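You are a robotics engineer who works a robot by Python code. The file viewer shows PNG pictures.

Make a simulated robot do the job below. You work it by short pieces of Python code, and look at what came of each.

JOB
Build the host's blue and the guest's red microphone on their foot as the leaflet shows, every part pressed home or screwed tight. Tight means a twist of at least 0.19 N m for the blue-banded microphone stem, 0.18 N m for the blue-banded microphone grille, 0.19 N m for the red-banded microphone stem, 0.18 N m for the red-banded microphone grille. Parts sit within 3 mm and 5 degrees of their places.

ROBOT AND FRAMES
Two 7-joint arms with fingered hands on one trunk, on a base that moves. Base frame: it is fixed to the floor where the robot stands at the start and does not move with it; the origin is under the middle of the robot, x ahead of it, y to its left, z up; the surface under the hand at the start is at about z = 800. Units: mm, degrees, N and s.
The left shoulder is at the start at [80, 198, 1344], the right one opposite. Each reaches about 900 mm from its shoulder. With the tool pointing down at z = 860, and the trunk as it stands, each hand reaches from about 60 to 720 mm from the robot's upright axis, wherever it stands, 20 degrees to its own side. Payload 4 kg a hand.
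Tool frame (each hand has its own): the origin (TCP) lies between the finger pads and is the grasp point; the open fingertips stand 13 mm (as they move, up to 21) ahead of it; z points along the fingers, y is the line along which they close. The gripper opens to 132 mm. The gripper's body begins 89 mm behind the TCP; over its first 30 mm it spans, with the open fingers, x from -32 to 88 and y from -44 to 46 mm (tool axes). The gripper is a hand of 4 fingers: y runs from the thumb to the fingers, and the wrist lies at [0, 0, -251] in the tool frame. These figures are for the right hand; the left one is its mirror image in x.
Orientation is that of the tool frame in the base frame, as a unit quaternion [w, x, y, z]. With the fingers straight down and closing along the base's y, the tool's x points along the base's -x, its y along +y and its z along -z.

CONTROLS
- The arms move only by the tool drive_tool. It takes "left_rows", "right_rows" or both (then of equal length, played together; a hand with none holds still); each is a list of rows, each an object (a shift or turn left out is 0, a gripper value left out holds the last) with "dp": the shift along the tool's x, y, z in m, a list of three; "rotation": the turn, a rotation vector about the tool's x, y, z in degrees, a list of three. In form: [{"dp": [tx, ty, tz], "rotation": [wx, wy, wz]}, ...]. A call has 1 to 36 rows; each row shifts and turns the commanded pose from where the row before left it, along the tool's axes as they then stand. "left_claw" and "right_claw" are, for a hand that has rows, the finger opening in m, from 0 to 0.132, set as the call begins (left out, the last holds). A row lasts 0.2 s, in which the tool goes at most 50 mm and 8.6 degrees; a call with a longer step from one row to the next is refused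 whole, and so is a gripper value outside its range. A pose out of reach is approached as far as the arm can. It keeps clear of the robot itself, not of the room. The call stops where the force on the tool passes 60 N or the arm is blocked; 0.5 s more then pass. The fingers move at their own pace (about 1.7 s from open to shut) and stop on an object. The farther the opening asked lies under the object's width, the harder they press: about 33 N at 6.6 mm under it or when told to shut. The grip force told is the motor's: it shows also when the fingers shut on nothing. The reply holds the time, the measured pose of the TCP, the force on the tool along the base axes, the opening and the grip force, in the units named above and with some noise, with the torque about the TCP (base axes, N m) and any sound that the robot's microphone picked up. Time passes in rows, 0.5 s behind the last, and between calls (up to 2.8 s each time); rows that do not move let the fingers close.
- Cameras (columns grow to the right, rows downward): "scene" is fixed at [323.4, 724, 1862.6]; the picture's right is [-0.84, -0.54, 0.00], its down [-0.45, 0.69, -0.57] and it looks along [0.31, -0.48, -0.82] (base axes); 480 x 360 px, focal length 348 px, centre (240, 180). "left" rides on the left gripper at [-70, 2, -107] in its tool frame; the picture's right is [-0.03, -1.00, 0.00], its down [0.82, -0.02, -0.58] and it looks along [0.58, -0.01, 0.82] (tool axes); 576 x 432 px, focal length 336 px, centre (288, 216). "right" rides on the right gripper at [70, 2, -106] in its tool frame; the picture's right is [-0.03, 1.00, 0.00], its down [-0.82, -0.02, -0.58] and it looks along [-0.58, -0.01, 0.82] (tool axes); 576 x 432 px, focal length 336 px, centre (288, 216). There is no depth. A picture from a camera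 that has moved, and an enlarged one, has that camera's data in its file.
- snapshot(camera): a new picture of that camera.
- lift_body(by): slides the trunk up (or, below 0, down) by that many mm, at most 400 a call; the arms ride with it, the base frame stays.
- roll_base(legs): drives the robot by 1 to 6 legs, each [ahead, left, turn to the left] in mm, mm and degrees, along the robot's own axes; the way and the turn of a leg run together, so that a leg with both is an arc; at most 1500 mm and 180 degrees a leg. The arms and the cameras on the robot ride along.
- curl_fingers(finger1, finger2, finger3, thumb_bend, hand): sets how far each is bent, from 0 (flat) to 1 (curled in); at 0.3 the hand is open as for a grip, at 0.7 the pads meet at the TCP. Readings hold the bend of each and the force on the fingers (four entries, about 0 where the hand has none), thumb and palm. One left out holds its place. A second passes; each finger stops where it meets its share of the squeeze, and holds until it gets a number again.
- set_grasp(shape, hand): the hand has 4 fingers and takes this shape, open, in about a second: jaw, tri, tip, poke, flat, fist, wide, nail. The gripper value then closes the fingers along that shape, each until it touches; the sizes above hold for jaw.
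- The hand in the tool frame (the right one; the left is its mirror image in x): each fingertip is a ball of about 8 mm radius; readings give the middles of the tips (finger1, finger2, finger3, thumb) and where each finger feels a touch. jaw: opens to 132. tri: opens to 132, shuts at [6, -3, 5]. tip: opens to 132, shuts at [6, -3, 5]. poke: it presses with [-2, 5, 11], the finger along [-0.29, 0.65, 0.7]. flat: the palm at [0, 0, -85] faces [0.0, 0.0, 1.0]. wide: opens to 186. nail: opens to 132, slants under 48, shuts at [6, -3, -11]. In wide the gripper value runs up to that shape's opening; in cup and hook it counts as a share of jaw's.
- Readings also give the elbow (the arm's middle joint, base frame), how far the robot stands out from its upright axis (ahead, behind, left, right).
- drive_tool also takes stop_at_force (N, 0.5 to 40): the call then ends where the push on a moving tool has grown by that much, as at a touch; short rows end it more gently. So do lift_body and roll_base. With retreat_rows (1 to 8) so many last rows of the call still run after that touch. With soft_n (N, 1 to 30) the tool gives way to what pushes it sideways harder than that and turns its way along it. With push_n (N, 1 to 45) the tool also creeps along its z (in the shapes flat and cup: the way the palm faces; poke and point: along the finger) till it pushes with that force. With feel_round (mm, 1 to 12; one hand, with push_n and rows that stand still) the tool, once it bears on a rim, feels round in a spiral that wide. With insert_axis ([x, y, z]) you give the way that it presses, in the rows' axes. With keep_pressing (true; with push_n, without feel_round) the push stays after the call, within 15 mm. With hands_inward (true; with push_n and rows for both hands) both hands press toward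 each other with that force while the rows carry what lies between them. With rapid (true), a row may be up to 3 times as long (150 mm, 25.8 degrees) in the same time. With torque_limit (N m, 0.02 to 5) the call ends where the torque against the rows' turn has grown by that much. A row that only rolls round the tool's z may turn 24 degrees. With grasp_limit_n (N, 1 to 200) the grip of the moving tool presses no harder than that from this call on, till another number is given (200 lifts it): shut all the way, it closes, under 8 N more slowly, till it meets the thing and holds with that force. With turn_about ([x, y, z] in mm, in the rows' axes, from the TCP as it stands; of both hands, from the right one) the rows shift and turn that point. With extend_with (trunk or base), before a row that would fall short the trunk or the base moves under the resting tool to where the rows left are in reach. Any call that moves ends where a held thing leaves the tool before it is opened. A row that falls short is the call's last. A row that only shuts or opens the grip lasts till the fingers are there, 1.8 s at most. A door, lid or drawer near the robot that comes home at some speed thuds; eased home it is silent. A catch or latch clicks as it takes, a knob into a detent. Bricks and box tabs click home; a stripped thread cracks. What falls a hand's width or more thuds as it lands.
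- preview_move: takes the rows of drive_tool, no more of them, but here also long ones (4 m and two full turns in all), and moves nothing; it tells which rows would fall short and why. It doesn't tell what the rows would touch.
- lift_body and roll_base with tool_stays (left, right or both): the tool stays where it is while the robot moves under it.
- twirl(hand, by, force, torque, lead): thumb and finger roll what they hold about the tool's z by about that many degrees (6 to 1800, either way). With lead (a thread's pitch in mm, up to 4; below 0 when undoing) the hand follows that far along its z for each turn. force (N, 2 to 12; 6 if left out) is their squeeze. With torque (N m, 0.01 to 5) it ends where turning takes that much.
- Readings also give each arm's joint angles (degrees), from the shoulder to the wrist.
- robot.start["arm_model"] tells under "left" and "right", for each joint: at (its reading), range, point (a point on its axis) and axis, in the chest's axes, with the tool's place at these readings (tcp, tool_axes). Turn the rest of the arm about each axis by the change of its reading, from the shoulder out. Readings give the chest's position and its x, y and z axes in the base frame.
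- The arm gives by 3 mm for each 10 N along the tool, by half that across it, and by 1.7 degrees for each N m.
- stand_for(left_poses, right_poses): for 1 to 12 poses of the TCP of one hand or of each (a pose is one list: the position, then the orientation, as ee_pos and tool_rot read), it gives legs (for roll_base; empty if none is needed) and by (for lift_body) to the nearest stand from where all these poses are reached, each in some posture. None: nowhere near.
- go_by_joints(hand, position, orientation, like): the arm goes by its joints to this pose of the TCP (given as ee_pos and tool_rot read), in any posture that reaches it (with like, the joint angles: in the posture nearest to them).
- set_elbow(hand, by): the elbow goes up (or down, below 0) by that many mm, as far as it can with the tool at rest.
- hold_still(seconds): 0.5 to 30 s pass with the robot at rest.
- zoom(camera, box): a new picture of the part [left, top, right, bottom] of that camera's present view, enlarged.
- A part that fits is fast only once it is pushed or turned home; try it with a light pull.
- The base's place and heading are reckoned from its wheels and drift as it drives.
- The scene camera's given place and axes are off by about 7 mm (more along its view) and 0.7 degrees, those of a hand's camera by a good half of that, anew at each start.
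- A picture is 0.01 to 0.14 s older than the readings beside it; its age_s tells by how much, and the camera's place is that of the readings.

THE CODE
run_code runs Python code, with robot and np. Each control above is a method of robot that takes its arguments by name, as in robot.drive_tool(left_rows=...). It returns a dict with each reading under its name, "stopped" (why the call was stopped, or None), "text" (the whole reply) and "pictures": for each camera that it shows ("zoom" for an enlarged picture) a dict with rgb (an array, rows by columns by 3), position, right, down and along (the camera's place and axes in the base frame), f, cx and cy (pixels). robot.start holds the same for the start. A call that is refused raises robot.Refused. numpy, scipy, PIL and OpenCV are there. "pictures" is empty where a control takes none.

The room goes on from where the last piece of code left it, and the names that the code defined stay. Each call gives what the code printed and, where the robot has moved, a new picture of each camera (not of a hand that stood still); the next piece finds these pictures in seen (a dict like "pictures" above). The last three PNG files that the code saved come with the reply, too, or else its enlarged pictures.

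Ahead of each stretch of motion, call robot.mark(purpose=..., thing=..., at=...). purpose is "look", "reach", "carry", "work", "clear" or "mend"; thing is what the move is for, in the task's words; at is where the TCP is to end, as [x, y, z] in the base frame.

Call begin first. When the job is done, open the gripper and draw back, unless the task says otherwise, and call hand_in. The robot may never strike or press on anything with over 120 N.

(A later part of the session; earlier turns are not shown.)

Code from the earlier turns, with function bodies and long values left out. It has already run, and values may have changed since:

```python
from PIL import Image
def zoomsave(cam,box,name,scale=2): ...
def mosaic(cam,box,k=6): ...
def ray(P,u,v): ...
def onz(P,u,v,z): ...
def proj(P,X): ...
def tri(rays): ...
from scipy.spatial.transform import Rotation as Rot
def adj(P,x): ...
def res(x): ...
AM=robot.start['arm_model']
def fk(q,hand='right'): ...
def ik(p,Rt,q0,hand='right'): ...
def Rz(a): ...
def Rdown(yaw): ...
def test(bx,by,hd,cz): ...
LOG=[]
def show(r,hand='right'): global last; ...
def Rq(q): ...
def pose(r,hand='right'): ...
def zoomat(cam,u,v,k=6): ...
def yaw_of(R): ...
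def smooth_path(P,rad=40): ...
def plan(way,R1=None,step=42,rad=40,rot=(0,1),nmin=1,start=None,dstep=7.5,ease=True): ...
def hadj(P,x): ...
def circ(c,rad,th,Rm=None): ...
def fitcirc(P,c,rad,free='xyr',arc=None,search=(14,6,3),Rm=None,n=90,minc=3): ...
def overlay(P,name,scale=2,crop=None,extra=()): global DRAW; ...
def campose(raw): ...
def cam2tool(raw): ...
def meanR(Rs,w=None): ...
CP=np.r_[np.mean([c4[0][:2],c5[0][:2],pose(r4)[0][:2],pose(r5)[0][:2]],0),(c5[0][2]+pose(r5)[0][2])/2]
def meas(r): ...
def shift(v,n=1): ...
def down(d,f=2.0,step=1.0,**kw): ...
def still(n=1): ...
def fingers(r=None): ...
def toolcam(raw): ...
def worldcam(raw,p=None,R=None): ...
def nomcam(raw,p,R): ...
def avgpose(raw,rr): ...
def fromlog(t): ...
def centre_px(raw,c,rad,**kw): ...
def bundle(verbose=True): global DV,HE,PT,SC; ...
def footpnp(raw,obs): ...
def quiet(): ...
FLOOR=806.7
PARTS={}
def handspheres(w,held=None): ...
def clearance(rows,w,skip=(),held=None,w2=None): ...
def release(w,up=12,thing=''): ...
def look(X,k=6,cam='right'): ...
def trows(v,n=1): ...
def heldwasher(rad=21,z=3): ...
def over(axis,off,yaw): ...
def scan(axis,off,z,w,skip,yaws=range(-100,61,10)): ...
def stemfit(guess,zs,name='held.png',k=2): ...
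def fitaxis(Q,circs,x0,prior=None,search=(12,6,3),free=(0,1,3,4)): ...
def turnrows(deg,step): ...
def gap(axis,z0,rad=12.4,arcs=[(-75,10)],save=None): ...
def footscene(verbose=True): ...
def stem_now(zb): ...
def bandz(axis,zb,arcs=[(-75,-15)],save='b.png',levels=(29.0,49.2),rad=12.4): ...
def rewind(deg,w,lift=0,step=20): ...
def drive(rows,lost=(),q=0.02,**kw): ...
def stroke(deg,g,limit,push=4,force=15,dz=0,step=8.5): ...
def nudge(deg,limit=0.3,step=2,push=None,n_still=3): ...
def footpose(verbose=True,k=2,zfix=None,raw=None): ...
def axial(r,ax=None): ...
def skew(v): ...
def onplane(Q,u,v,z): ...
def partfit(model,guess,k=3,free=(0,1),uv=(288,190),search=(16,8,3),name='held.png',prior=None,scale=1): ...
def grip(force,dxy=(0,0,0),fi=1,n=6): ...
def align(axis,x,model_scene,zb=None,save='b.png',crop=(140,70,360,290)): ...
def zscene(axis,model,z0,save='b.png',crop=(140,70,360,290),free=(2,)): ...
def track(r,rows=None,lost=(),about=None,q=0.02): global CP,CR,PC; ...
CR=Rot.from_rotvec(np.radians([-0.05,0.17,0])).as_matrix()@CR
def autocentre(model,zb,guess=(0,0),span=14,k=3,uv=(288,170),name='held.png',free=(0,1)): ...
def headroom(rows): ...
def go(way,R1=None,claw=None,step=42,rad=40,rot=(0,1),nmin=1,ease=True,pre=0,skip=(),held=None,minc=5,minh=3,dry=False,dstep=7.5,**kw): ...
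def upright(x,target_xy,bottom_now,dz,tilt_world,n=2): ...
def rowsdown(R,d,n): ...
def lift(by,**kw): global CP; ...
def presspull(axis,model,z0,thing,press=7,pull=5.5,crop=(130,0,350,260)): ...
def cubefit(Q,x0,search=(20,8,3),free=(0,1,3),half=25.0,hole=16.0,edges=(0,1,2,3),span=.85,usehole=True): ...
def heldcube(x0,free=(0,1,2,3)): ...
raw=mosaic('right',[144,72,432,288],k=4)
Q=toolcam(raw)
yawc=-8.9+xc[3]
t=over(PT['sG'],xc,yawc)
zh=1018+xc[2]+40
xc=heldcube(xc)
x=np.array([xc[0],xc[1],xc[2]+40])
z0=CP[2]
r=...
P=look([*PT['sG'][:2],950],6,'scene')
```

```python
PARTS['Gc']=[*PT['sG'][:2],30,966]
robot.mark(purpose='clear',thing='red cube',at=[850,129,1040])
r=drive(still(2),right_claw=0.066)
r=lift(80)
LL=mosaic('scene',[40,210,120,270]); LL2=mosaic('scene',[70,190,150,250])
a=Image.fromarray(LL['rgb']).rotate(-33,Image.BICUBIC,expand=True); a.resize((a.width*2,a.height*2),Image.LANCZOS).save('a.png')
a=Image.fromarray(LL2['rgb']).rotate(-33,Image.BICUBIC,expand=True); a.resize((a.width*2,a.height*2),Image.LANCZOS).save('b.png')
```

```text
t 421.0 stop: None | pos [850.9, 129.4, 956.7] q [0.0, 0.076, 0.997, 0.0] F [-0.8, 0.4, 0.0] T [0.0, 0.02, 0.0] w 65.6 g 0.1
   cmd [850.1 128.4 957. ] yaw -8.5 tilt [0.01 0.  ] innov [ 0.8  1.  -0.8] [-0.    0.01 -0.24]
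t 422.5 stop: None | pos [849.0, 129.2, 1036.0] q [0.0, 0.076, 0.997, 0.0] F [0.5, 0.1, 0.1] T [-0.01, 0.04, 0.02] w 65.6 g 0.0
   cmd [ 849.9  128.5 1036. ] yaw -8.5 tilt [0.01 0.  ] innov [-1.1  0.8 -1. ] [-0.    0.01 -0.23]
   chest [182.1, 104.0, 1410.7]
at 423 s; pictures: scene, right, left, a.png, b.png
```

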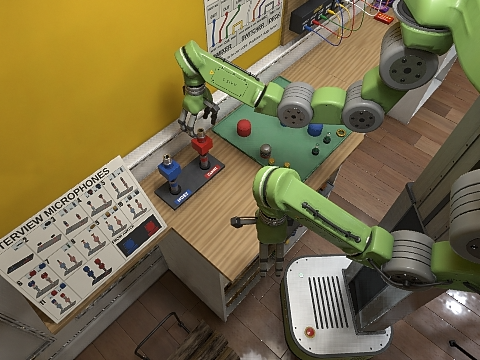

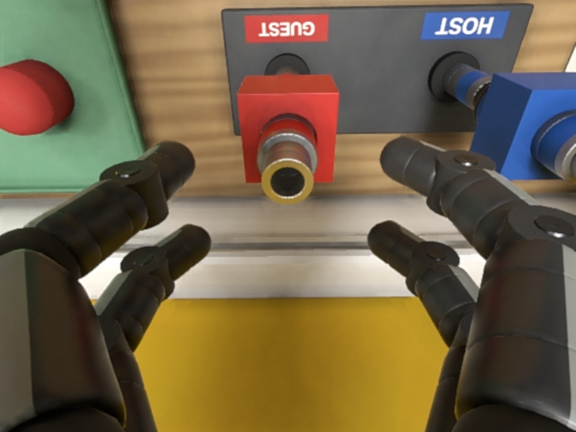

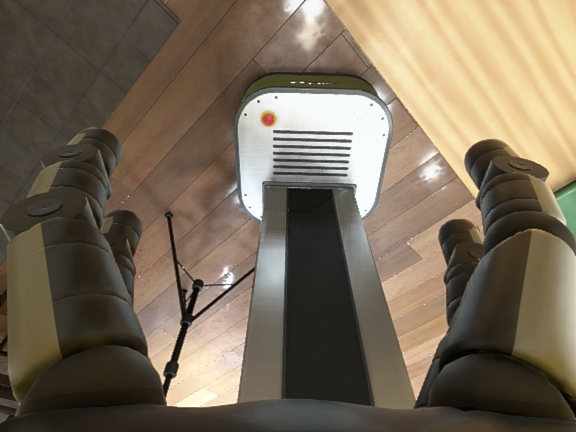

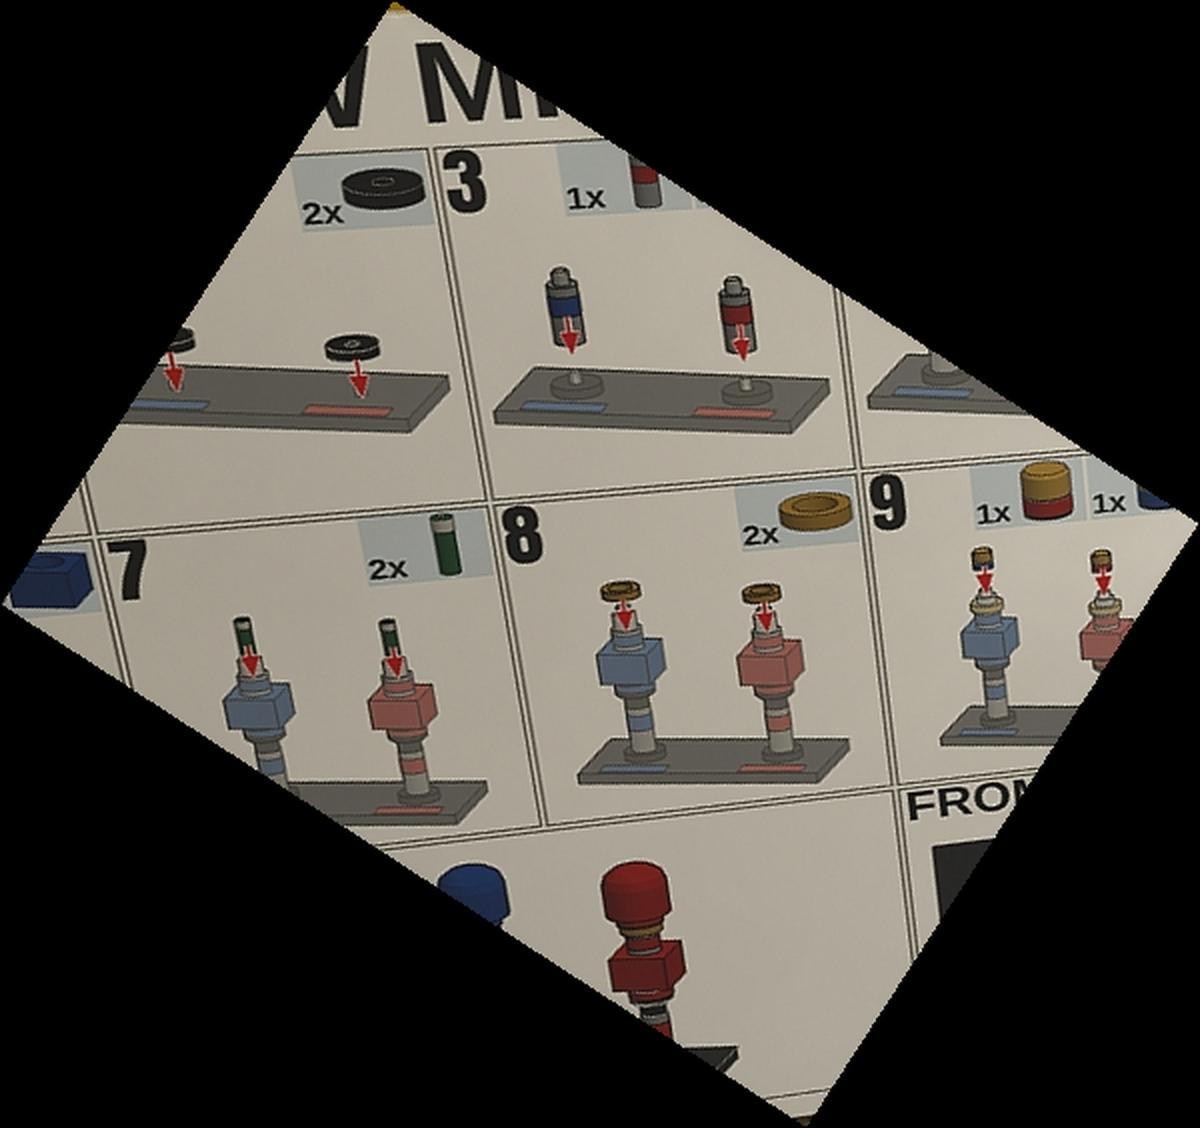

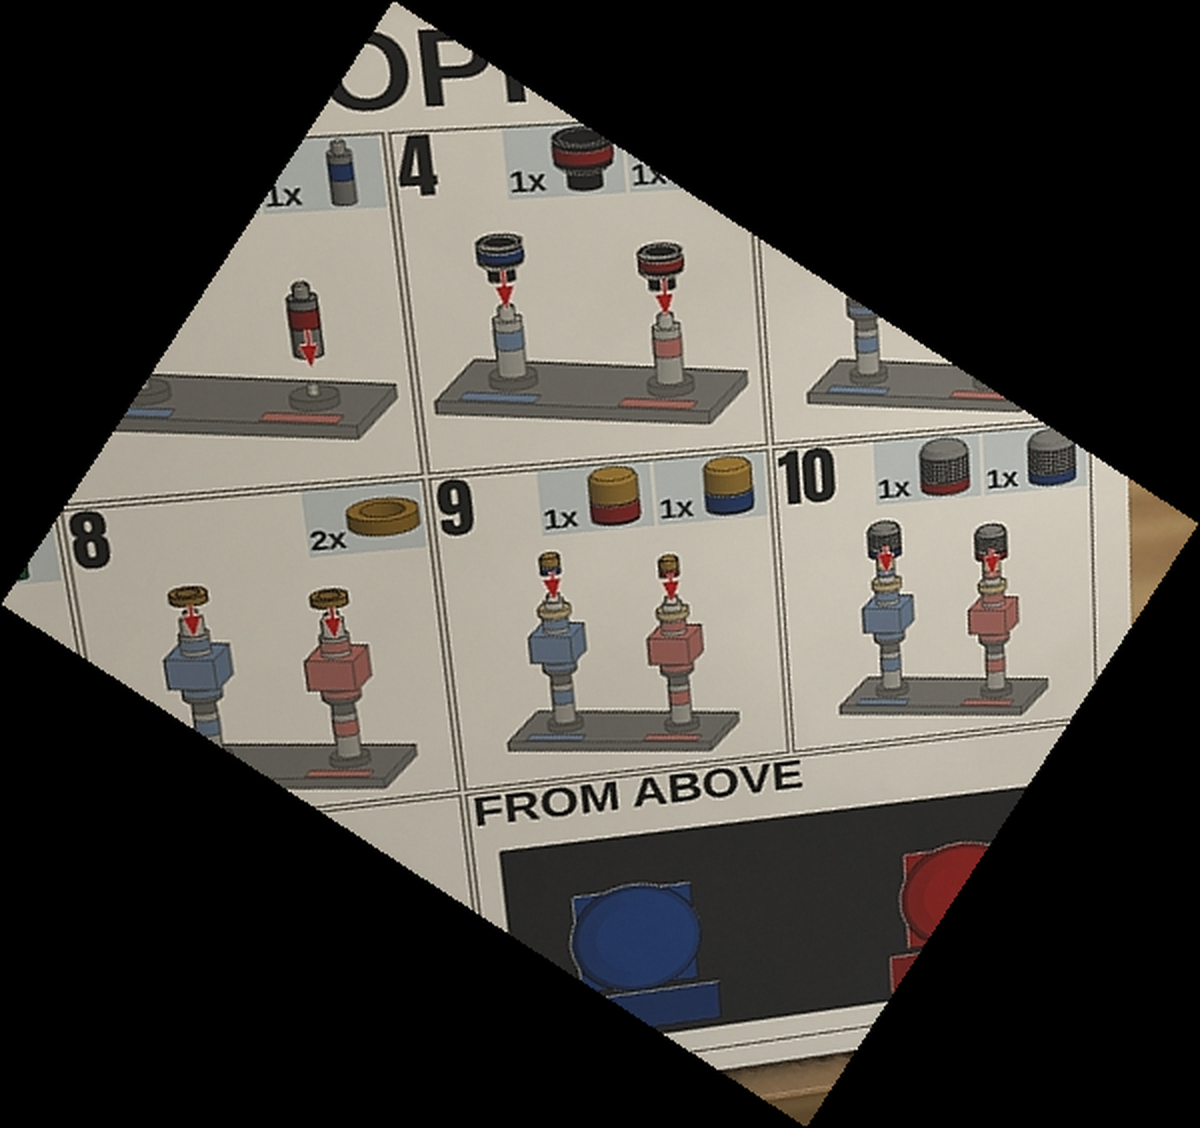

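```python
scan(PARTS['cellB'],(-18,0),856,28,('cellB',),range(-90,31,15)); scan(PARTS['cellA'],(-18,0),856,28,('cellA','cellB'),range(-120,31,15))
t=over(PARTS['cellB'],(-18.3,0),-45)
robot.mark(purpose='reach',thing='cell',at=[*t.round(1),856])
r=go([(835,85,1046),(640,-90,950),(t[0],t[1],920),(t[0],t[1],892)],Rdown(-45),claw=30,rad=[25,60,22],rot=(.15,.85),skip=('cellB',),minh=25)
print(r['right_joint angles'],r['right_elbow'])
raw=zoomat('right',288,195,4); Q=toolcam(raw); DRAW=[]
overlay(Q,'a.png',2,extra=[proj(Q,circ([-18.3,0,CP[2]-z],7,np.linspace(0,6.28,24))) for z in(856.7,846.7)])
```

```text
[(-90, 61, 'cellA'), (-75, 54, 'cellA'), (-60, 44, 'cellA'), (-45, 35, 'cellA'), (-30, 28, 'cellA'), (-15, 24, 'cellA'), (0, 24, 'cellA'), (15, 18, 'cellA'), (30, 11, 'cellA')]
[(-120, -1, 'foamB'), (-105, -2, 'foamB'), (-90, 2, 'foamB'), (-75, 9, 'foamB'), (-60, 17, 'foamB'), (-45, 25, 'foamB'), (-30, 31, 'foamB'), (-15, 33, 'foamB'), (0, 26, 'foamB'), (15, 19, 'foamB'), (30, 11, 'foamB')]
   clearance [('G', 16.1, 1), ('cellA', 52.5, 13), ('Gc', 56.1, 2), ('foamB', 74.6, 13)]
   headroom 98 far 517
t 425.8 stop: None | pos [516.1, -153.3, 891.8] q [-0.001, 0.383, 0.924, 0.002] F [0.3, 0.5, 0.1] T [0.0, -0.03, 0.03] w 28.7 g 0.1
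   cmd [ 517.4 -153.8  891.9] yaw -45.0 tilt [-0.01  0.02] innov [-1.6  0.7 -0.2] [ 0.26  0.02 -0.03]
[77.7, -47.1, 44.3, 101.5, 137.8, 122.6, 50.4] [286.4, 52.6, 1131.9]
at 426 s; pictures: scene, right, a.png
```

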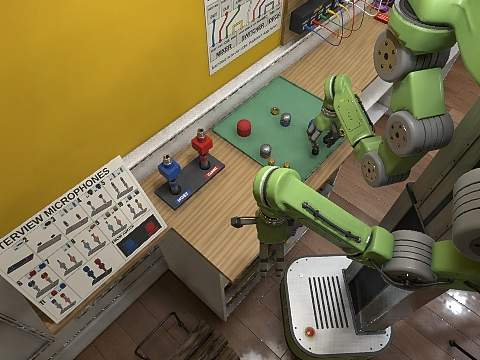

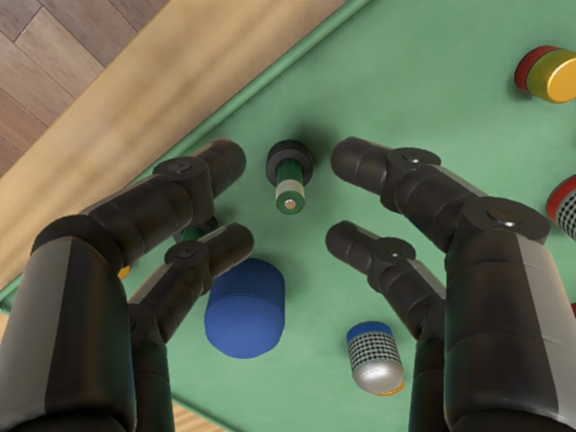

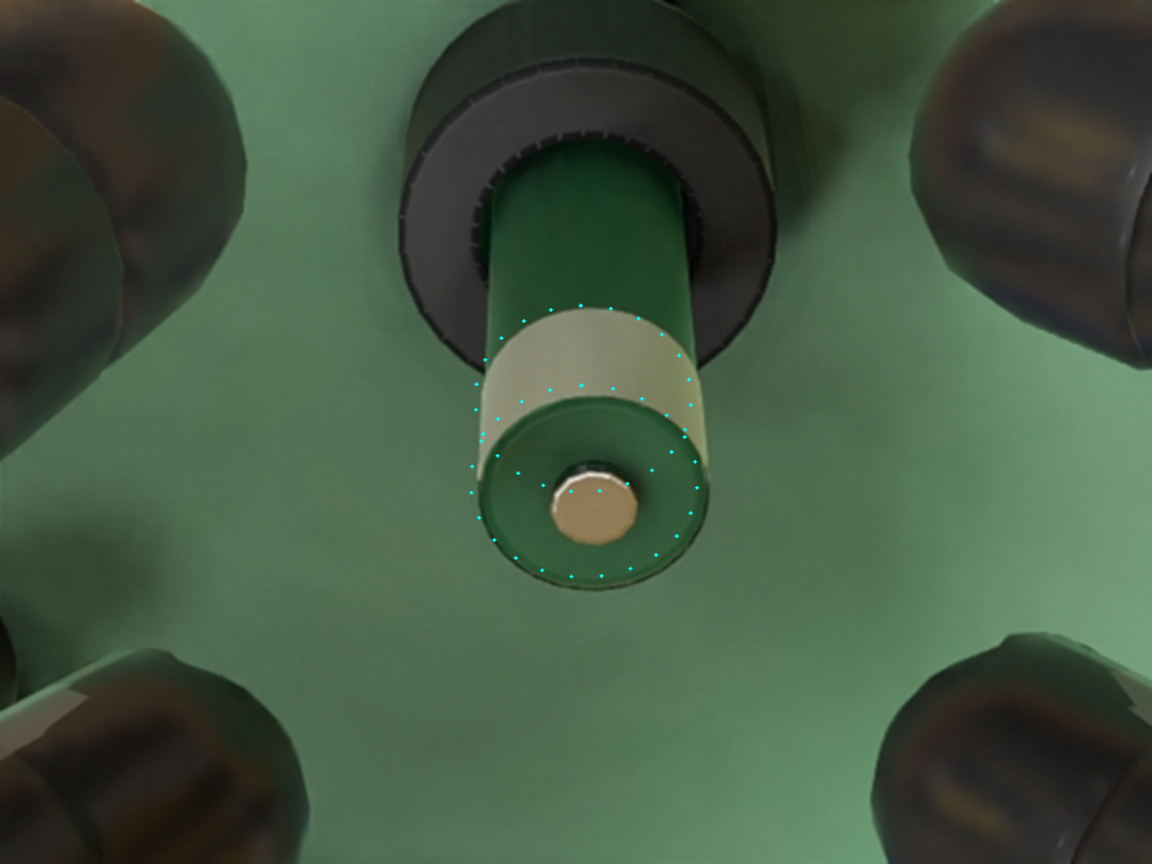

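```python
a,e=fitcirc(Q,[-19.3,0.5,CP[2]-855.5],7.1,free='xyr',search=(8,4,2)); print('top',a.round(2),e)
h,e=fitcirc(Q,[a[0],a[1],CP[2]-820.7],14,free='xyr',arc=[(60,130),(230,300)],search=(12,5,2)); print('holder',h.round(2),e)
t=CP+CR@[(a[0]+18.3)*.8,a[1]*.8,0]
r=go([(t[0],t[1],875),(t[0],t[1],853.5)],Rdown(-45),rad=8,step=16,skip=('cellB',))
raw=zoomat('right',288,210,3); Q=toolcam(raw); DRAW=[]
a,e=fitcirc(Q,[-18.3,0,CP[2]-855.5],7.1,free='xyr',search=(16,6,2)); print('top',a.round(2),e)
b,e=fitcirc(Q,[a[0],a[1],a[2]+11],a[3],free='z',arc=(-70,70),search=(10,5,2)); print('band',(b[2]-a[2]).round(2),e)
h,e=fitcirc(Q,[a[0],a[1],CP[2]-FLOOR],14,free='xy',arc=(-70,70),search=(12,5,2)); print('holder foot',h.round(2),e)
overlay(Q,'a.png',1.5)
```

```text
top [-20.01   0.59  36.38   7.23] 0.04245797928759203
holder [-19.92   0.41  71.18  13.89] 0.06687326386970317
   clearance [('cellA', 34.3, 2), ('foamB', 68.7, 2), ('capR', 81.8, 2), ('ringA', 103.6, 2)]
   headroom 186 far 380
t 427.3 stop: None | pos [518.3, -154.4, 853.8] q [-0.001, 0.383, 0.924, 0.001] F [0.0, -1.1, 0.4] T [-0.04, -0.01, 0.02] w 28.7 g 0.1
   cmd [ 518.6 -154.4  853.6] yaw -45.0 tilt [-0.01  0.01] innov [-0.4 -0.   0.3] [ 0.15  0.06 -0.03]
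top [-17.15   0.68  -1.89   7.25] 0.04903285755167523
band 11.1 0.014671581709244748
holder foot [-17.29   0.61  46.91  14.  ] 0.013537013456809814
at 427 s; pictures: scene, right, a.png
```

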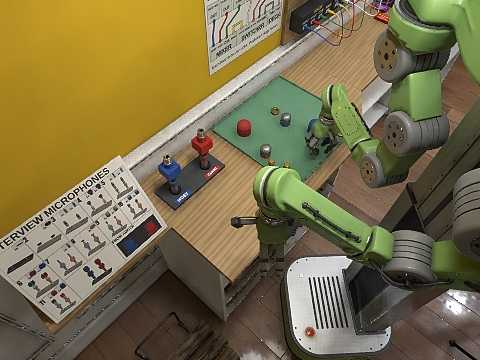

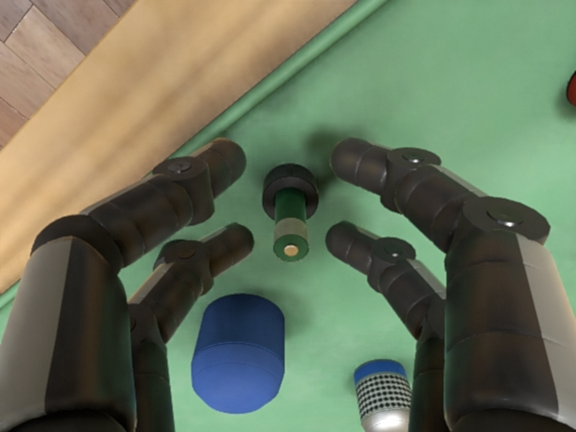

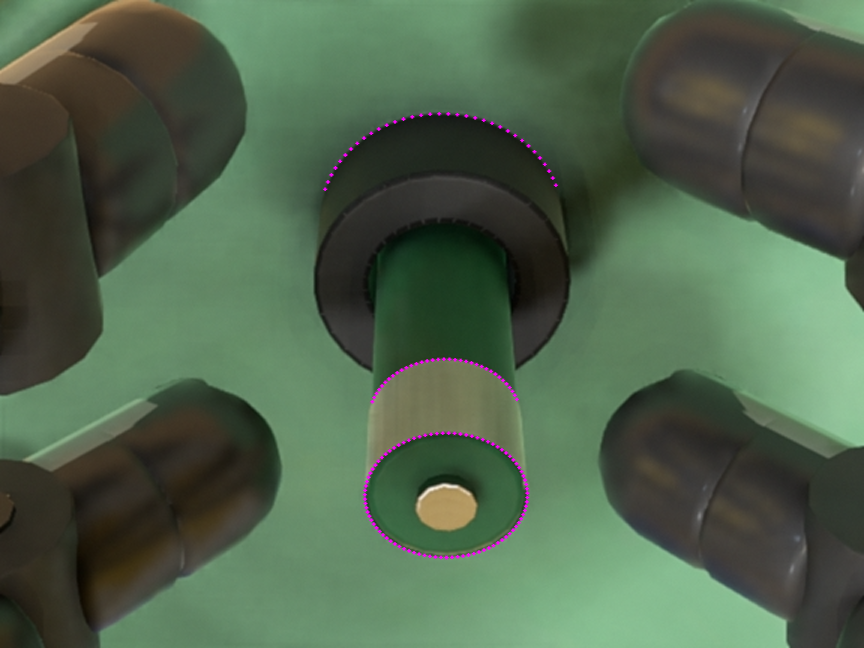

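```python
CELL=[(48.8,7.25,[(-180,180)]),(37.7,7.25,[(-70,70)])]
r=grip(11,[0.8,0.5,0],n=8)
x=partfit(CELL,[-18.2,0,46.5],k=4,uv=(288,215),free=(0,1,2),search=(16,6,2),scale=1.5)
r=drive(rowsdown(CR,-6,2)+rowsdown(CR,-18,3)); fingers()
CELLF=CELL+[(0.3,7.2,[(-70,70)])]
x=partfit(CELL,x,k=4,uv=(288,215),free=(0,1,2),search=(10,5,2),name='a.png',scale=1.5)
```

```text
t 430.1 stop: None | pos [518.8, -152.1, 853.2] q [-0.001, 0.383, 0.924, 0.001] F [0.3, 0.4, 0.2] T [0.01, 0.0, -0.04] w 0.1 g 11.4
   cmd [ 518.4 -153.4  853.6] yaw -45.0 tilt [-0.01  0.01] innov [ 0.4  1.3 -0.4] [ 0.14  0.05 -0.03]
   tips [[18.2, 7.4, 5.2], [-17.4, 12.7, 5.1], [-17.7, -12.4, 5.1], [19.0, -3.3, 4.9]] ff [0.0, 10.3, 10.4, 0.0, 0.0, 0.0] touch [None, [-18.6, 6.7, 4.0], [-18.3, -7.4, 5.2], None]
   part in tool [-18.05   0.41  45.59   0.     0.  ] 0.18
t 431.5 stop: None | pos [518.8, -152.3, 878.6] q [-0.001, 0.383, 0.924, 0.002] F [-0.6, 0.3, -0.1] T [0.03, 0.0, 0.01] w 0.1 g 11.2
   cmd [ 518.4 -153.2  877.8] yaw -45.0 tilt [-0.01  0.03] innov [0.4 1.1 1. ] [ 0.24  0.01 -0.03]
   tips [[18.2, 7.4, 5.2], [-17.4, 12.7, 5.1], [-17.7, -12.4, 5.1], [19.0, -3.3, 4.9]] ff [0.0, 10.3, 10.3, 0.0, 0.0, 0.1] touch [None, [-19.2, 7.6, 5.3], [-17.7, -7.1, 5.0], None]
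   part in tool [-18.11   0.41  45.67   0.     0.  ] 0.21
at 432 s; pictures: scene, right, held.png, a.png
```

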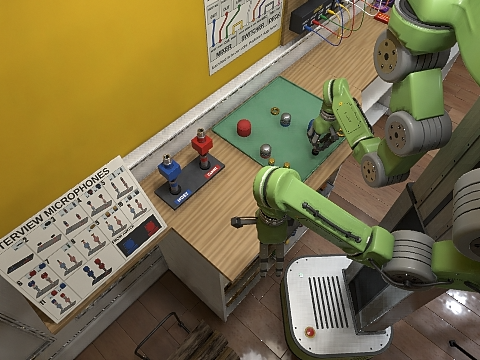

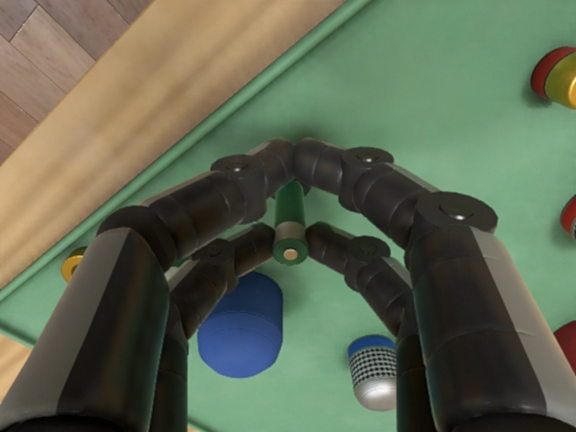

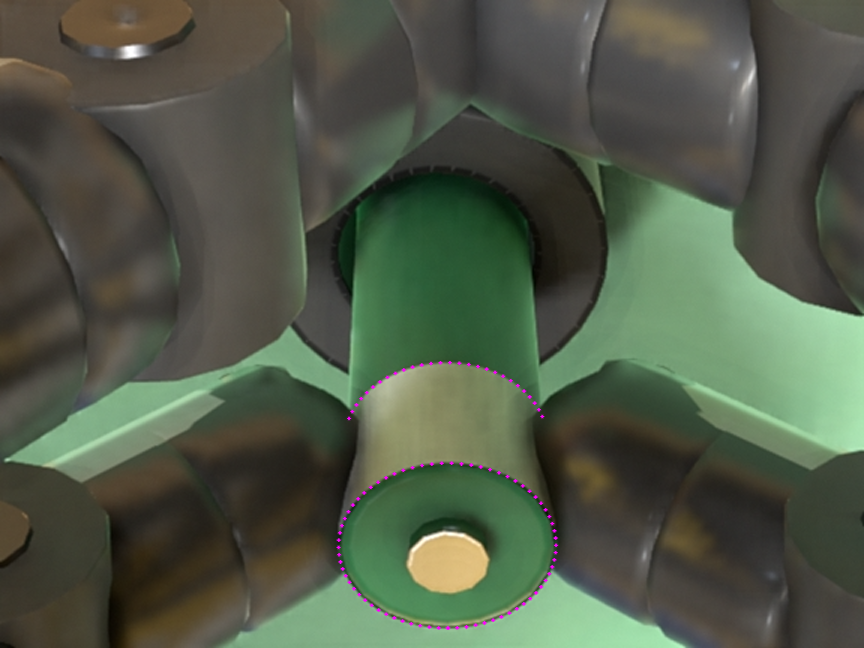

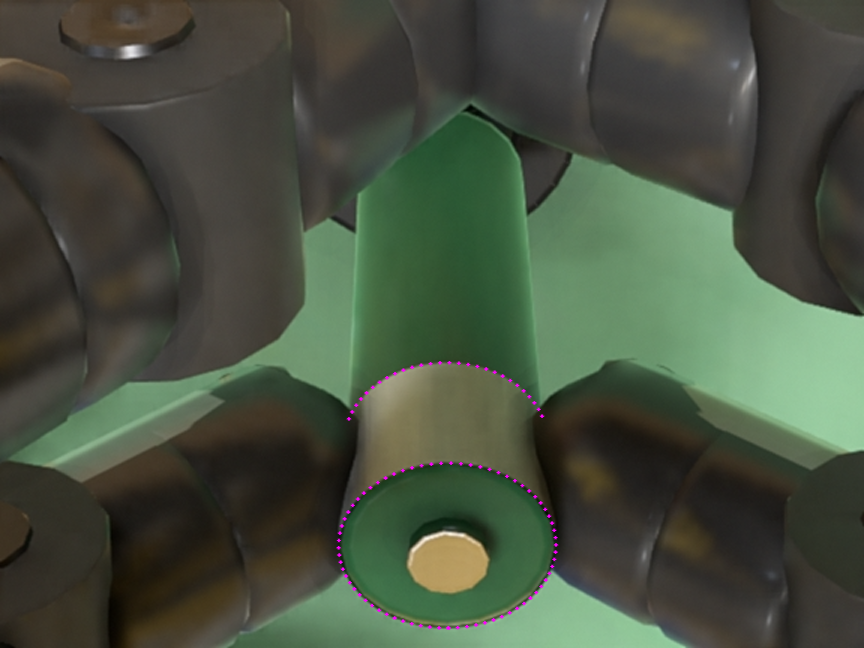

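```python
PARTS['cellB'][2:]=[14,821]
t=over(PT['sH'],x,95)
robot.mark(purpose='carry',thing='cell',at=[*t.round(1),1026])
r=go([(600,-80,960),(770,130,1060),(t[0],t[1],1078),(t[0],t[1],1062)],Rdown(95),rad=[60,80,14],rot=(.08,.9),minh=25,dstep=8.2); fingers()
def cellcheck(axis,x):
    x=partfit(CELLF,x,k=4,uv=(288,215),free=(0,1,2,3,4),prior=np.array([9,9,.5,2,2.]),search=(8,4,2),scale=1)
    H_,S_,b0=align(axis,x,[(0.2,7.2,[(-85,85)])],crop=(170,110,310,230))
    P=DRAW[-1][0]
    n,e=fitaxis(P,[(103.9,11.5,[(-100,100)]),(103.85,7.6,[(-90,90)]),(83.7,15,[(-70,70)]),(78.3,15,[(-70,70)])],[axis[0],axis[1],907.3,0,0,1],search=(4,3,2),free=(0,1)); print('   neck',n.round(2),round(e,2))
    overlay(P,'b.png',6,crop=(180,120,300,230))
    return x,H_,S_,b0,n
x,H_,S_,b0,n=cellcheck(PT['sH'],x)
```

```text
clearance [('H', 37.8, 22), ('cellB', 45.1, 0), ('G', 46.4, 17), ('cellA', 48.2, 0)]
   headroom 68 far 594
t 433.9 stop: stopped in row 8 (right hand): the arm was blocked (upper arm on the robot's body); the commanded pose is now the measured one | pos [607.8, -68.4, 962.9] q [0.0, 0.143, 0.99, -0.003] F [-0.4, 0.3, 0.2] T [0.06, 0.0, 0.02] w 0.1 g 11.1
   cmd [607.8 -68.4 962.9] yaw -16.4 tilt [-0.05 -0.34] innov [-268.1 -328.   -99.1] [  -0.27   -0.3  -111.44]
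Traceback (most recent call last):
  File "code111", line 5, in <module>
    r=go([(600,-80,960),(770,130,1060),(t[0],t[1],1078),(t[0],t[1],1062)],Rdown(95),rad=[60,80,14],rot=(.08,.9),minh=25,dstep=8.2); fingers()
  File "code85", line 18, in go
    if 'out of reach' in r['text'] or (r['stopped'] and 'stop_at_force' not in kw): raise RuntimeError('stopped')
                                                                                    ^^^^^^^^^^^^^^^^^^^^^^^^^^^^^
RuntimeError: stopped
at 434 s; hardest press of base, trunk or arm so far: 61 N; pictures: scene, right
```

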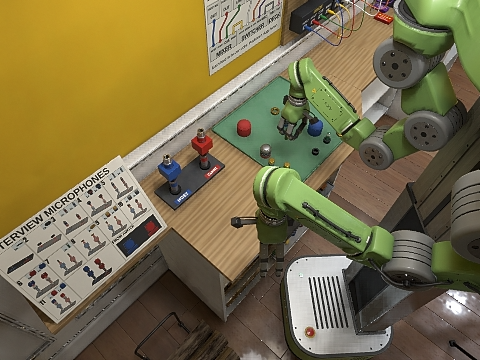

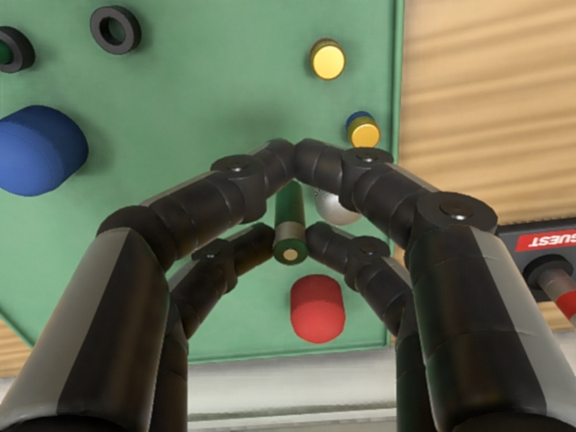

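```python
print(last['right_joint angles'],last['right_elbow'],last['chest position'])
for l in LOG:
    q=l['right_joint angles']
    if q[1]<-20: print(l['t'],q[:4],'J3',fk(np.array(q))[2][2].round(0),'elbow',fk(np.array(q))[2][3].round(0),l['right_ee_pos'])
def posture(p,q1=None):
    "range of j2 for a vertical tool at p"
    ch=np.array(last['chest position']); sh=ch+Rz(35.6)@[78,-197,0]; d=np.array(p)+[0,0,251]-sh
    hor=np.hypot(*d[:2]); out=[]
    for phi in np.radians([-20,-10,0,10,20,26]):
        e=np.array([hor-307*np.cos(phi),d[2]-307*np.sin(phi)]); L=np.linalg.norm(e)
        if L<338: out.append((round(np.degrees(phi)),round(np.degrees(np.arctan2(e[0],-e[1])-np.arccos(L/338)))))
    print(np.round(p),'j1',round(35.6-np.degrees(np.arctan2(d[1],d[0]))),'hor',round(hor),'(forearm elevation, j2)',out)
for p in [(608,-68,963),(505,-235,854),(505,-235,880),(486,-314,820),(572,-33,826),(629,-20,826),(690,-50,850),(583,-269,850)]: posture(p)
Image.fromarray(mosaic('scene',[320,0,480,240],k=3)['rgb']).save('a.png')
```

```text
[48.2, -45.2, 59.6, 96.7, 122.6, 144.1, 36.5] [320.7, -2.4, 1141.2] [179.5, 104.2, 1411.2]
2.7 [19.6, -25.1, 87.8, 55.4] J3 [  11. -173. -152.] elbow [ 167. -229. -197.] [725.4, 94.1, 1005.7]
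4.0 [19.6, -24.8, 86.7, 56.1] J3 [  12. -173. -152.] elbow [ 168. -229. -199.] [725.3, 93.9, 946.3]
49.9 [53.9, -39.9, 88.2, 68.2] J3 [  15. -110. -129.] elbow [ 103. -231. -213.] [673.7, -115.1, 926.2]
53.2 [56.8, -41.0, 79.6, 67.9] J3 [  18. -105. -127.] elbow [  91. -216. -235.] [663.0, -128.6, 848.2]
59.1 [56.5, -41.1, 79.6, 67.9] J3 [  17. -105. -126.] elbow [  91. -216. -235.] [663.2, -128.1, 848.5]
307.9 [73.6, -37.1, 95.7, 60.0] J3 [  50. -100. -134.] elbow [  96. -255. -190.] [633.6, -225.8, 959.0]
322.2 [46.8, -23.9, 81.2, 59.6] J3 [  32. -147. -153.] elbow [ 142. -265. -213.] [732.4, -87.8, 932.9]
331.6 [41.2, -21.9, 92.0, 48.2] J3 [  31. -156. -156.] elbow [ 159. -268. -179.] [750.9, -52.5, 974.0]
334.8 [41.3, -21.9, 92.3, 47.6] J3 [  31. -156. -156.] elbow [ 159. -268. -178.] [751.1, -51.8, 1009.6]
385.0 [68.9, -25.0, 44.8, 95.7] J3 [  53. -131. -152.] elbow [  86. -215. -298.] [617.8, -183.6, 885.4]
425.8 [77.7, -47.1, 44.3, 101.5] J3 [  52.  -77. -114.] elbow [  58. -104. -284.] [516.1, -153.3, 891.8]
427.3 [77.6, -42.9, 38.4, 97.9] J3 [  54.  -85. -123.] elbow [  59. -108. -293.] [518.3, -154.4, 853.8]
430.1 [77.4, -43.0, 38.3, 98.0] J3 [  53.  -85. -123.] elbow [  58. -107. -293.] [518.8, -152.1, 853.2]
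431.5 [77.2, -45.2, 41.6, 100.5] J3 [  52.  -81. -118.] elbow [  58. -106. -288.] [518.8, -152.3, 878.6]
433.9 [48.2, -45.2, 59.6, 96.7] J3 [  -1. -108. -118.] elbow [  50. -165. -272.] [607.8, -68.4, 962.9]
[608 -68 963] j1 49 hor 257 (forearm elevation, j2) [(-20, -92), (-10, -81), (0, -67), (10, -51), (20, -32), (26, -14)]
[ 505 -235  854] j1 92 hor 269 (forearm elevation, j2) [(-20, -59), (-10, -49), (0, -31)]
[ 505 -235  880] j1 92 hor 269 (forearm elevation, j2) [(-20, -65), (-10, -56), (0, -41), (10, -13)]
[ 486 -314  820] j1 103 hor 329 (forearm elevation, j2) [(-20, -35), (-10, -26)]
[572 -33 826] j1 42 hor 216 (forearm elevation, j2) [(-20, -62), (-10, -47)]
[629 -20 826] j1 38 hor 272 (forearm elevation, j2) [(-20, -51), (-10, -40), (0, -12)]
[690 -50 850] j1 42 hor 335 (forearm elevation, j2) [(-20, -39), (-10, -33), (0, -18)]
[ 583 -269  850] j1 85 hor 343 (forearm elevation, j2) [(-20, -36), (-10, -31), (0, -16)]
at 434 s; hardest press of base, trunk or arm so far: 61 N; pictures: a.png
```

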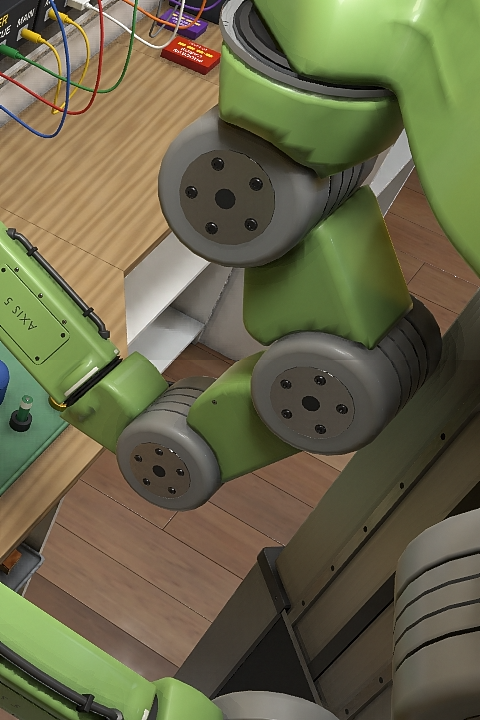

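```python
def simulate(q0,poses,ch,W=None,sub=3,kn=0.0,qn=None):
    Rb=Rz(35.6); q=np.array(q0,float); lo,hi=np.array(AM['right']['range']).T; out=[]; W=np.ones(7) if W is None else np.array(W,float)
    P0,R0_,_=fk(q); pa,Ra=P0,R0_
    for p,R in poses:
        pb,Rb_=Rb.T@(p-ch),Rb.T@R
        for t in np.linspace(0,1,sub+1)[1:]:
            pt=pa+(pb-pa)*t; Rt=Rot.from_rotvec(Rot.from_matrix(Rb_@Ra.T).as_rotvec()*t).as_matrix()@Ra
            for it in range(2):
                P_,R_,_=fk(q); J=np.zeros((6,7))
                for i in range(7):
                    d=q.copy();d[i]+=.05; P2,R2,_=fk(d); J[:3,i]=(P2-P_)/.05; J[3:,i]=Rot.from_matrix(R2@R_.T).as_rotvec()/.05*300
                e=np.r_[pt-P_,Rot.from_matrix(Rt@R_.T).as_rotvec()*300]
                Jp=(W[:,None]*J.T)@np.linalg.inv((J*W)@J.T+1e-3*np.eye(6)); dq=Jp@e
                if kn and it==0: dq+=(np.eye(7)-Jp@J)@(kn*(qn-q))
                q=np.clip(q+dq,lo,hi)
        pa,Ra=pb,Rb_; out.append(q.copy())
    return np.array(out)
def rows2poses(rows,p,R):
    out=[]
    for row in rows:
        p=p+R@np.array(row.get('dp',[0,0,0]))*1000; R=R@Rot.from_rotvec(np.radians(row.get('rotation',[0,0,0]))).as_matrix(); out.append((p,R))
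    return out
L={l['t']:l for l in LOG}
def test_(t0,t1,way,yaw,rad,rot,n=None):
    a,b=L[t0],L[t1]; rows=plan(way,Rdown(yaw),rad=rad,rot=rot,start=pose(a))[:n]
    Q_=simulate(a['right_joint angles'],rows2poses(rows,*pose(a)),np.array(a['chest position']),sub=2)
    print(t1,'sim',Q_[-1].round(0),'real',b['right_joint angles'],'min J3x',min(fk(q)[2][2][0] for q in Q_).round(0))
test_(422.5,425.8,[(835,85,1046),(640,-90,950),(517.5,-154,920),(517.5,-154,892)],-45,[25,60,22],(.15,.85))
test_(431.5,433.9,[(600,-80,960),(608,-68,963)],-16.4,60,(0,1))
test_(380.9,385.0,[(833,133,1048),(800,-20,1000),(618,-182,915),(618,-182,885)],-92.7,[22,80,25],(.2,.9))
test_(47.4,49.9,[(674,-115,945),(674,-115,925)],-9,25,(0,1))
test_(389.0,394.1,[(619,-183,915),(745,70,975),(790,245,1060),(873,277,1060),(873,277,1050)],-8.7,[40,80,45,10],(.12,.75))
```

```text
425.8 sim [ 78. -47.  45. 102. 137. 124.  49.] real [77.7, -47.1, 44.3, 101.5, 137.8, 122.6, 50.4] min J3x 14.0
433.9 sim [ 48. -45.  60.  95. 125. 142.  38.] real [48.2, -45.2, 59.6, 96.7, 122.6, 144.1, 36.5] min J3x -1.0
385.0 sim [ 69. -26.  47.  95. 116. 153.  85.] real [68.9, -25.0, 44.8, 95.7, 113.6, 155.2, 83.0] min J3x 32.0
49.9 sim [ 54. -40.  88.  68. 112. 157.  13.] real [53.9, -39.9, 88.2, 68.2, 111.4, 158.0, 12.2] min J3x 10.0
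394.1 sim [  6.  47.  30.  36. 120. 147.  68.] real [6.4, 46.5, 29.7, 37.8, 117.6, 150.8, 65.4] min J3x 11.0
at 434 s; hardest press of base, trunk or arm so far: 61 N; pictures: none, as the robot has not moved
```

```python
def postcheck(rows,q0=None,start=None):
    p,R=start or (CP,CR)
    Q_=simulate(last['right_joint angles'] if q0 is None else q0,rows2poses(rows,p,R),np.array(last['chest position']),sub=1)
    j3=np.array([fk(q)[2][2] for q in Q_]); m=np.where(j3[:,1]>-175,j3[:,0],99)
    print('   J3x min',m.min().round(0),'at',m.argmin(),'| j3 max',Q_[:,2].max().round(0),'j6 max',Q_[:,5].max().round(0),'j7',Q_[:,6].min().round(0),Q_[:,6].max().round(0),'end',Q_[-1].round(0)); return m,Q_
def go(way,R1=None,claw=None,step=42,rad=40,rot=(0,1),nmin=1,ease=True,pre=0,skip=(),held=None,minc=5,minh=25,dry=False,dstep=7.5,minj=14,**kw):
    rows=still(pre)+plan(way,R1,step,rad,rot,nmin,start=(CP,CR),ease=ease,dstep=dstep)
    pv=robot.preview_move(right_rows=rows)['text']
    c=clearance(rows,last['right_width'] if last['right_width']>15 else 20,skip,held,claw); h=headroom(rows); m,Q_=postcheck(rows)
    if 'every row is in reach' not in pv: raise RuntimeError('PREVIEW '+pv)
    if dry: return rows,m,Q_
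    if c<minc or h<minh or m.min()<minj: raise RuntimeError('too close')
    if claw is not None: kw['right_claw']=claw/1000
    r=drive(rows,**kw)
    if 'out of reach' in r['text'] or (r['stopped'] and 'stop_at_force' not in kw): raise RuntimeError('stopped')
    return r
t=over(PT['sH'],x,95)
way=[(745,-75,970),(795,110,1072),(t[0],t[1],1080),(t[0],t[1],1062)]
rows,m,Q_=go(way,Rdown(95),rad=[70,80,14],rot=(.15,.92),dstep=8.2,dry=True,held=(0,40,46)); print(m.round(0))
assert (np.diff(m[:5])>=-0.5).all() and m[3:].min()>14
robot.mark(purpose='carry',thing='cell',at=[*t.round(1),1026])
r=go(way,Rdown(95),rad=[70,80,14],rot=(.15,.92),dstep=8.2,minj=-2); fingers()
def cellcheck(axis,x):
    x=partfit(CELLF,x,k=4,uv=(288,215),free=(0,1,2,3,4),prior=np.array([9,9,.5,2,2.]),search=(8,4,2),scale=1)
    H_,S_,b0=align(axis,x,[(0.2,7.2,[(-85,85)])],crop=(170,110,310,230))
    P=DRAW[-1][0]
    n,e=fitaxis(P,[(103.9,11.5,[(-100,100)]),(103.85,7.6,[(-90,90)]),(83.7,15,[(-70,70)]),(78.3,15,[(-70,70)])],[axis[0],axis[1],907.3,0,0,1],search=(4,3,2),free=(0,1)); print('   neck',n.round(2),round(e,2))
    overlay(P,'b.png',6,crop=(180,120,300,250))
    return x,H_,S_,b0,n
x,H_,S_,b0,n=cellcheck(PT['sH'],x)
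```

```text
clearance [('H', 5.6, 19), ('G', 27.8, 13), ('Hc', 50.0, 19), ('Gc', 56.6, 12)]
   headroom 87 far 593
   J3x min 1.0 at 0 | j3 max 75.0 j6 max 151.0 j7 -28.0 37.0 end [  8.  39.  39.  24. 134. 128. -23.]
[ 1.  6. 15. 24. 33. 39. 41. 42. 99. 99. 99. 99. 99. 99. 99. 99. 99. 99.
 99. 99.]
   clearance [('H', 37.8, 19), ('G', 41.1, 12), ('Gc', 79.2, 11), ('Hc', 83.0, 19)]
   headroom 87 far 593
   J3x min 1.0 at 0 | j3 max 75.0 j6 max 151.0 j7 -28.0 37.0 end [  8.  39.  39.  24. 134. 128. -23.]
t 438.4 stop: None | pos [875.0, 261.7, 1062.1] q [0.0, 0.739, -0.673, 0.002] F [0.4, 0.2, -0.6] T [0.0, -0.02, -0.02] w 0.0 g 11.2
   cmd [ 874.8  261.2 1062. ] yaw 95.2 tilt [ 0.08 -0.08] innov [-0.9  2.1  0.1] [-0.15 -0.17  0.35]
   tips [[18.2, 7.4, 5.2], [-18.2, 11.7, 5.2], [-17.7, -12.4, 5.1], [19.0, -3.3, 4.9]] ff [0.0, 10.2, 10.2, 0.0, 0.0, 0.0] touch [None, [-18.0, 7.1, 5.0], [-18.0, -6.9, 5.3], None]
   part in tool [-18.97   0.12  46.14   0.56   0.21] 0.26
   vision tool [ 875.36  261.98 1061.78] rot [ 0.01 -0.02 -0.  ] minus cmd [ 0.6   0.74 -0.22] n 38 res 0.16
   hand [[873.4, 281.1, 1013.8], [873.6, 280.8, 1015.8], [873.9, 280.4, 1017.8]] free [ 873.6  280.8 1015.6] cmd [ 873.   280.1 1015.8]
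   scene [[871.3, 283.1, 1013.8], [874.7, 279.9, 1015.8], [873.4, 280.5, 1017.8]]
   axis [873.9 277.6]
   neck [874.22 277.62 907.3    0.     0.  ] 0.24
at 438 s; hardest press of base, trunk or arm so far: 61 N; pictures: scene, right, held.png, b.png
```

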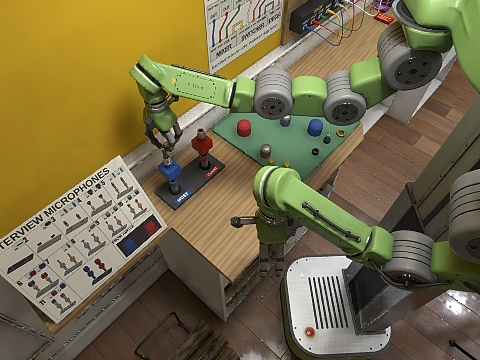

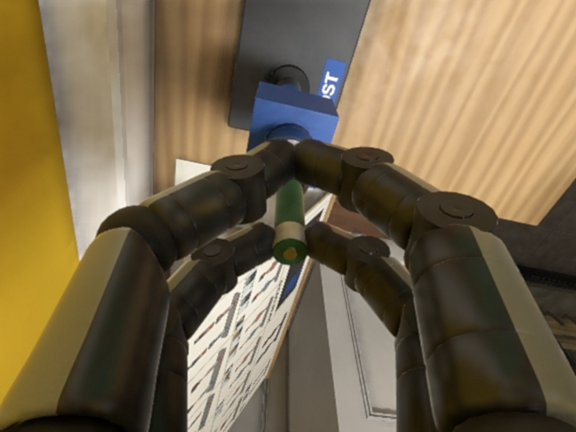

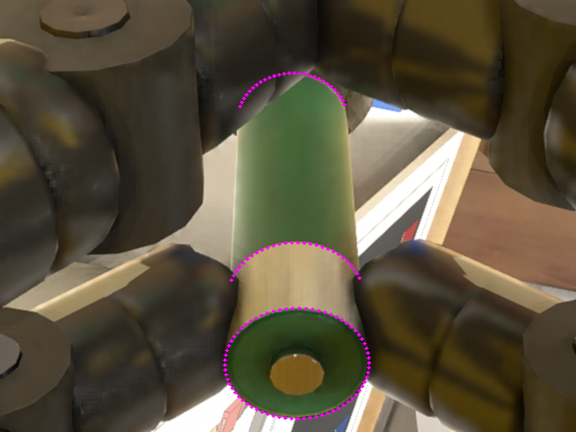

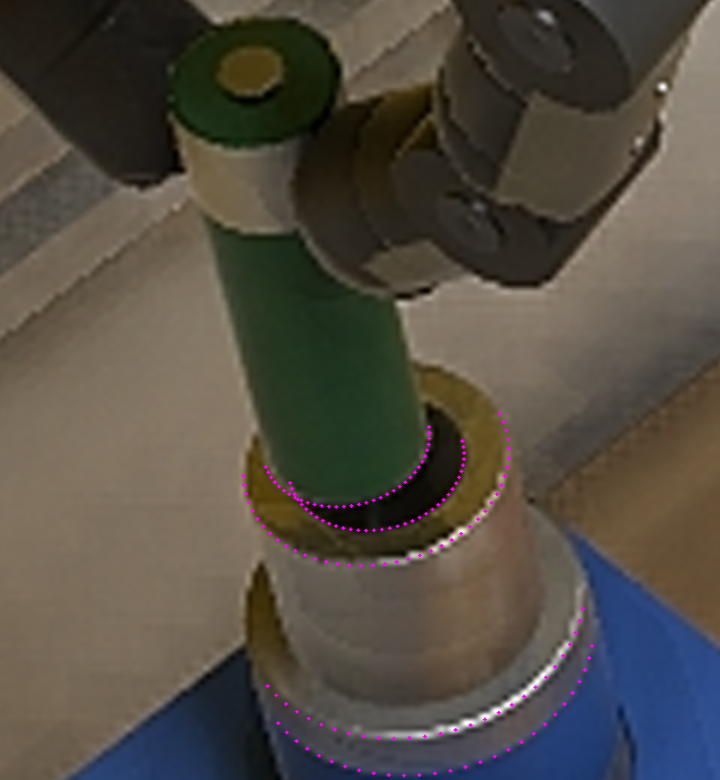

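```python
r=drive(shift([0.3,-2.7,-3.0],2)+still(1))
def cellcheck(axis,x):
    x=partfit(CELLF,x,k=4,uv=(288,215),free=(0,1,2,3,4),prior=np.array([9,9,.5,2,2.]),search=(6,3,2),scale=1)
    raw2=mosaic('right',[0,0,576,432],k=2); P=look([axis[0],axis[1],1025],6,'scene')
    n,e=fitaxis(P,[(103.9,11.5,[(-100,100)]),(83.7,15,[(-70,70)]),(78.3,15,[(-70,70)])],[axis[0],axis[1],907.3,0,0,1],search=(4,3,2),free=(0,1)); print('   neck',n.round(2),round(e,2))
    for dz in(-1.5,0,1.5,3):
        p,R=footpose(False,zfix=CP[2]+dz,raw=raw2); b_=p+R@x[:3]
        xs,e=fitaxis(P,[(0.2,7.2,[(-85,85)]),(37.7,7.25,[(-80,10)]),(48.8,7.25,[(-180,20),(100,180)])],[*b_,0,0,1],search=(4,3,2),free=(0,1,3,4))
        print('   dz',dz,'hand',b_.round(2),'scene',xs[[0,1,3,4]].round(2),round(e,2))
        if dz!=1.5: DRAW.pop()
    overlay(P,'b.png',6,crop=(180,100,300,250)); return x,n
x,n=cellcheck(PT['sH'],x)
```

```text
t 439.7 stop: None | pos [874.4, 257.8, 1058.2] q [0.0, 0.739, -0.674, 0.003] F [0.3, 0.1, -0.6] T [0.03, 0.0, -0.01] w 0.0 g 11.2
   cmd [ 875.   258.5 1058.9] yaw 95.2 tilt [ 0.09 -0.1 ] innov [-0.7 -0.7 -0.8] [-0.15 -0.17  0.05]
   part in tool [-19.12   0.22  46.21   0.68   0.1 ] 0.29
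   neck [874.31 277.59 907.3    0.     0.  ] 0.28
   dz -1.5 hand [ 873.83  278.45 1011.19] scene [873.35 278.25   1.58  -2.79] 0.22
   dz 0 hand [ 874.01  278.19 1012.68] scene [872.46 279.     1.4   -2.76] 0.25
   dz 1.5 hand [ 874.25  277.93 1014.18] scene [ 8.7199e+02  2.7977e+02  7.4000e-01 -2.6700e+00] 0.26
   dz 3 hand [ 874.53  277.64 1015.68] scene [872.81 279.4   -1.41  -1.26] 0.21
at 440 s; hardest press of base, trunk or arm so far: 61 N; pictures: scene, right, held.png, b.png
```

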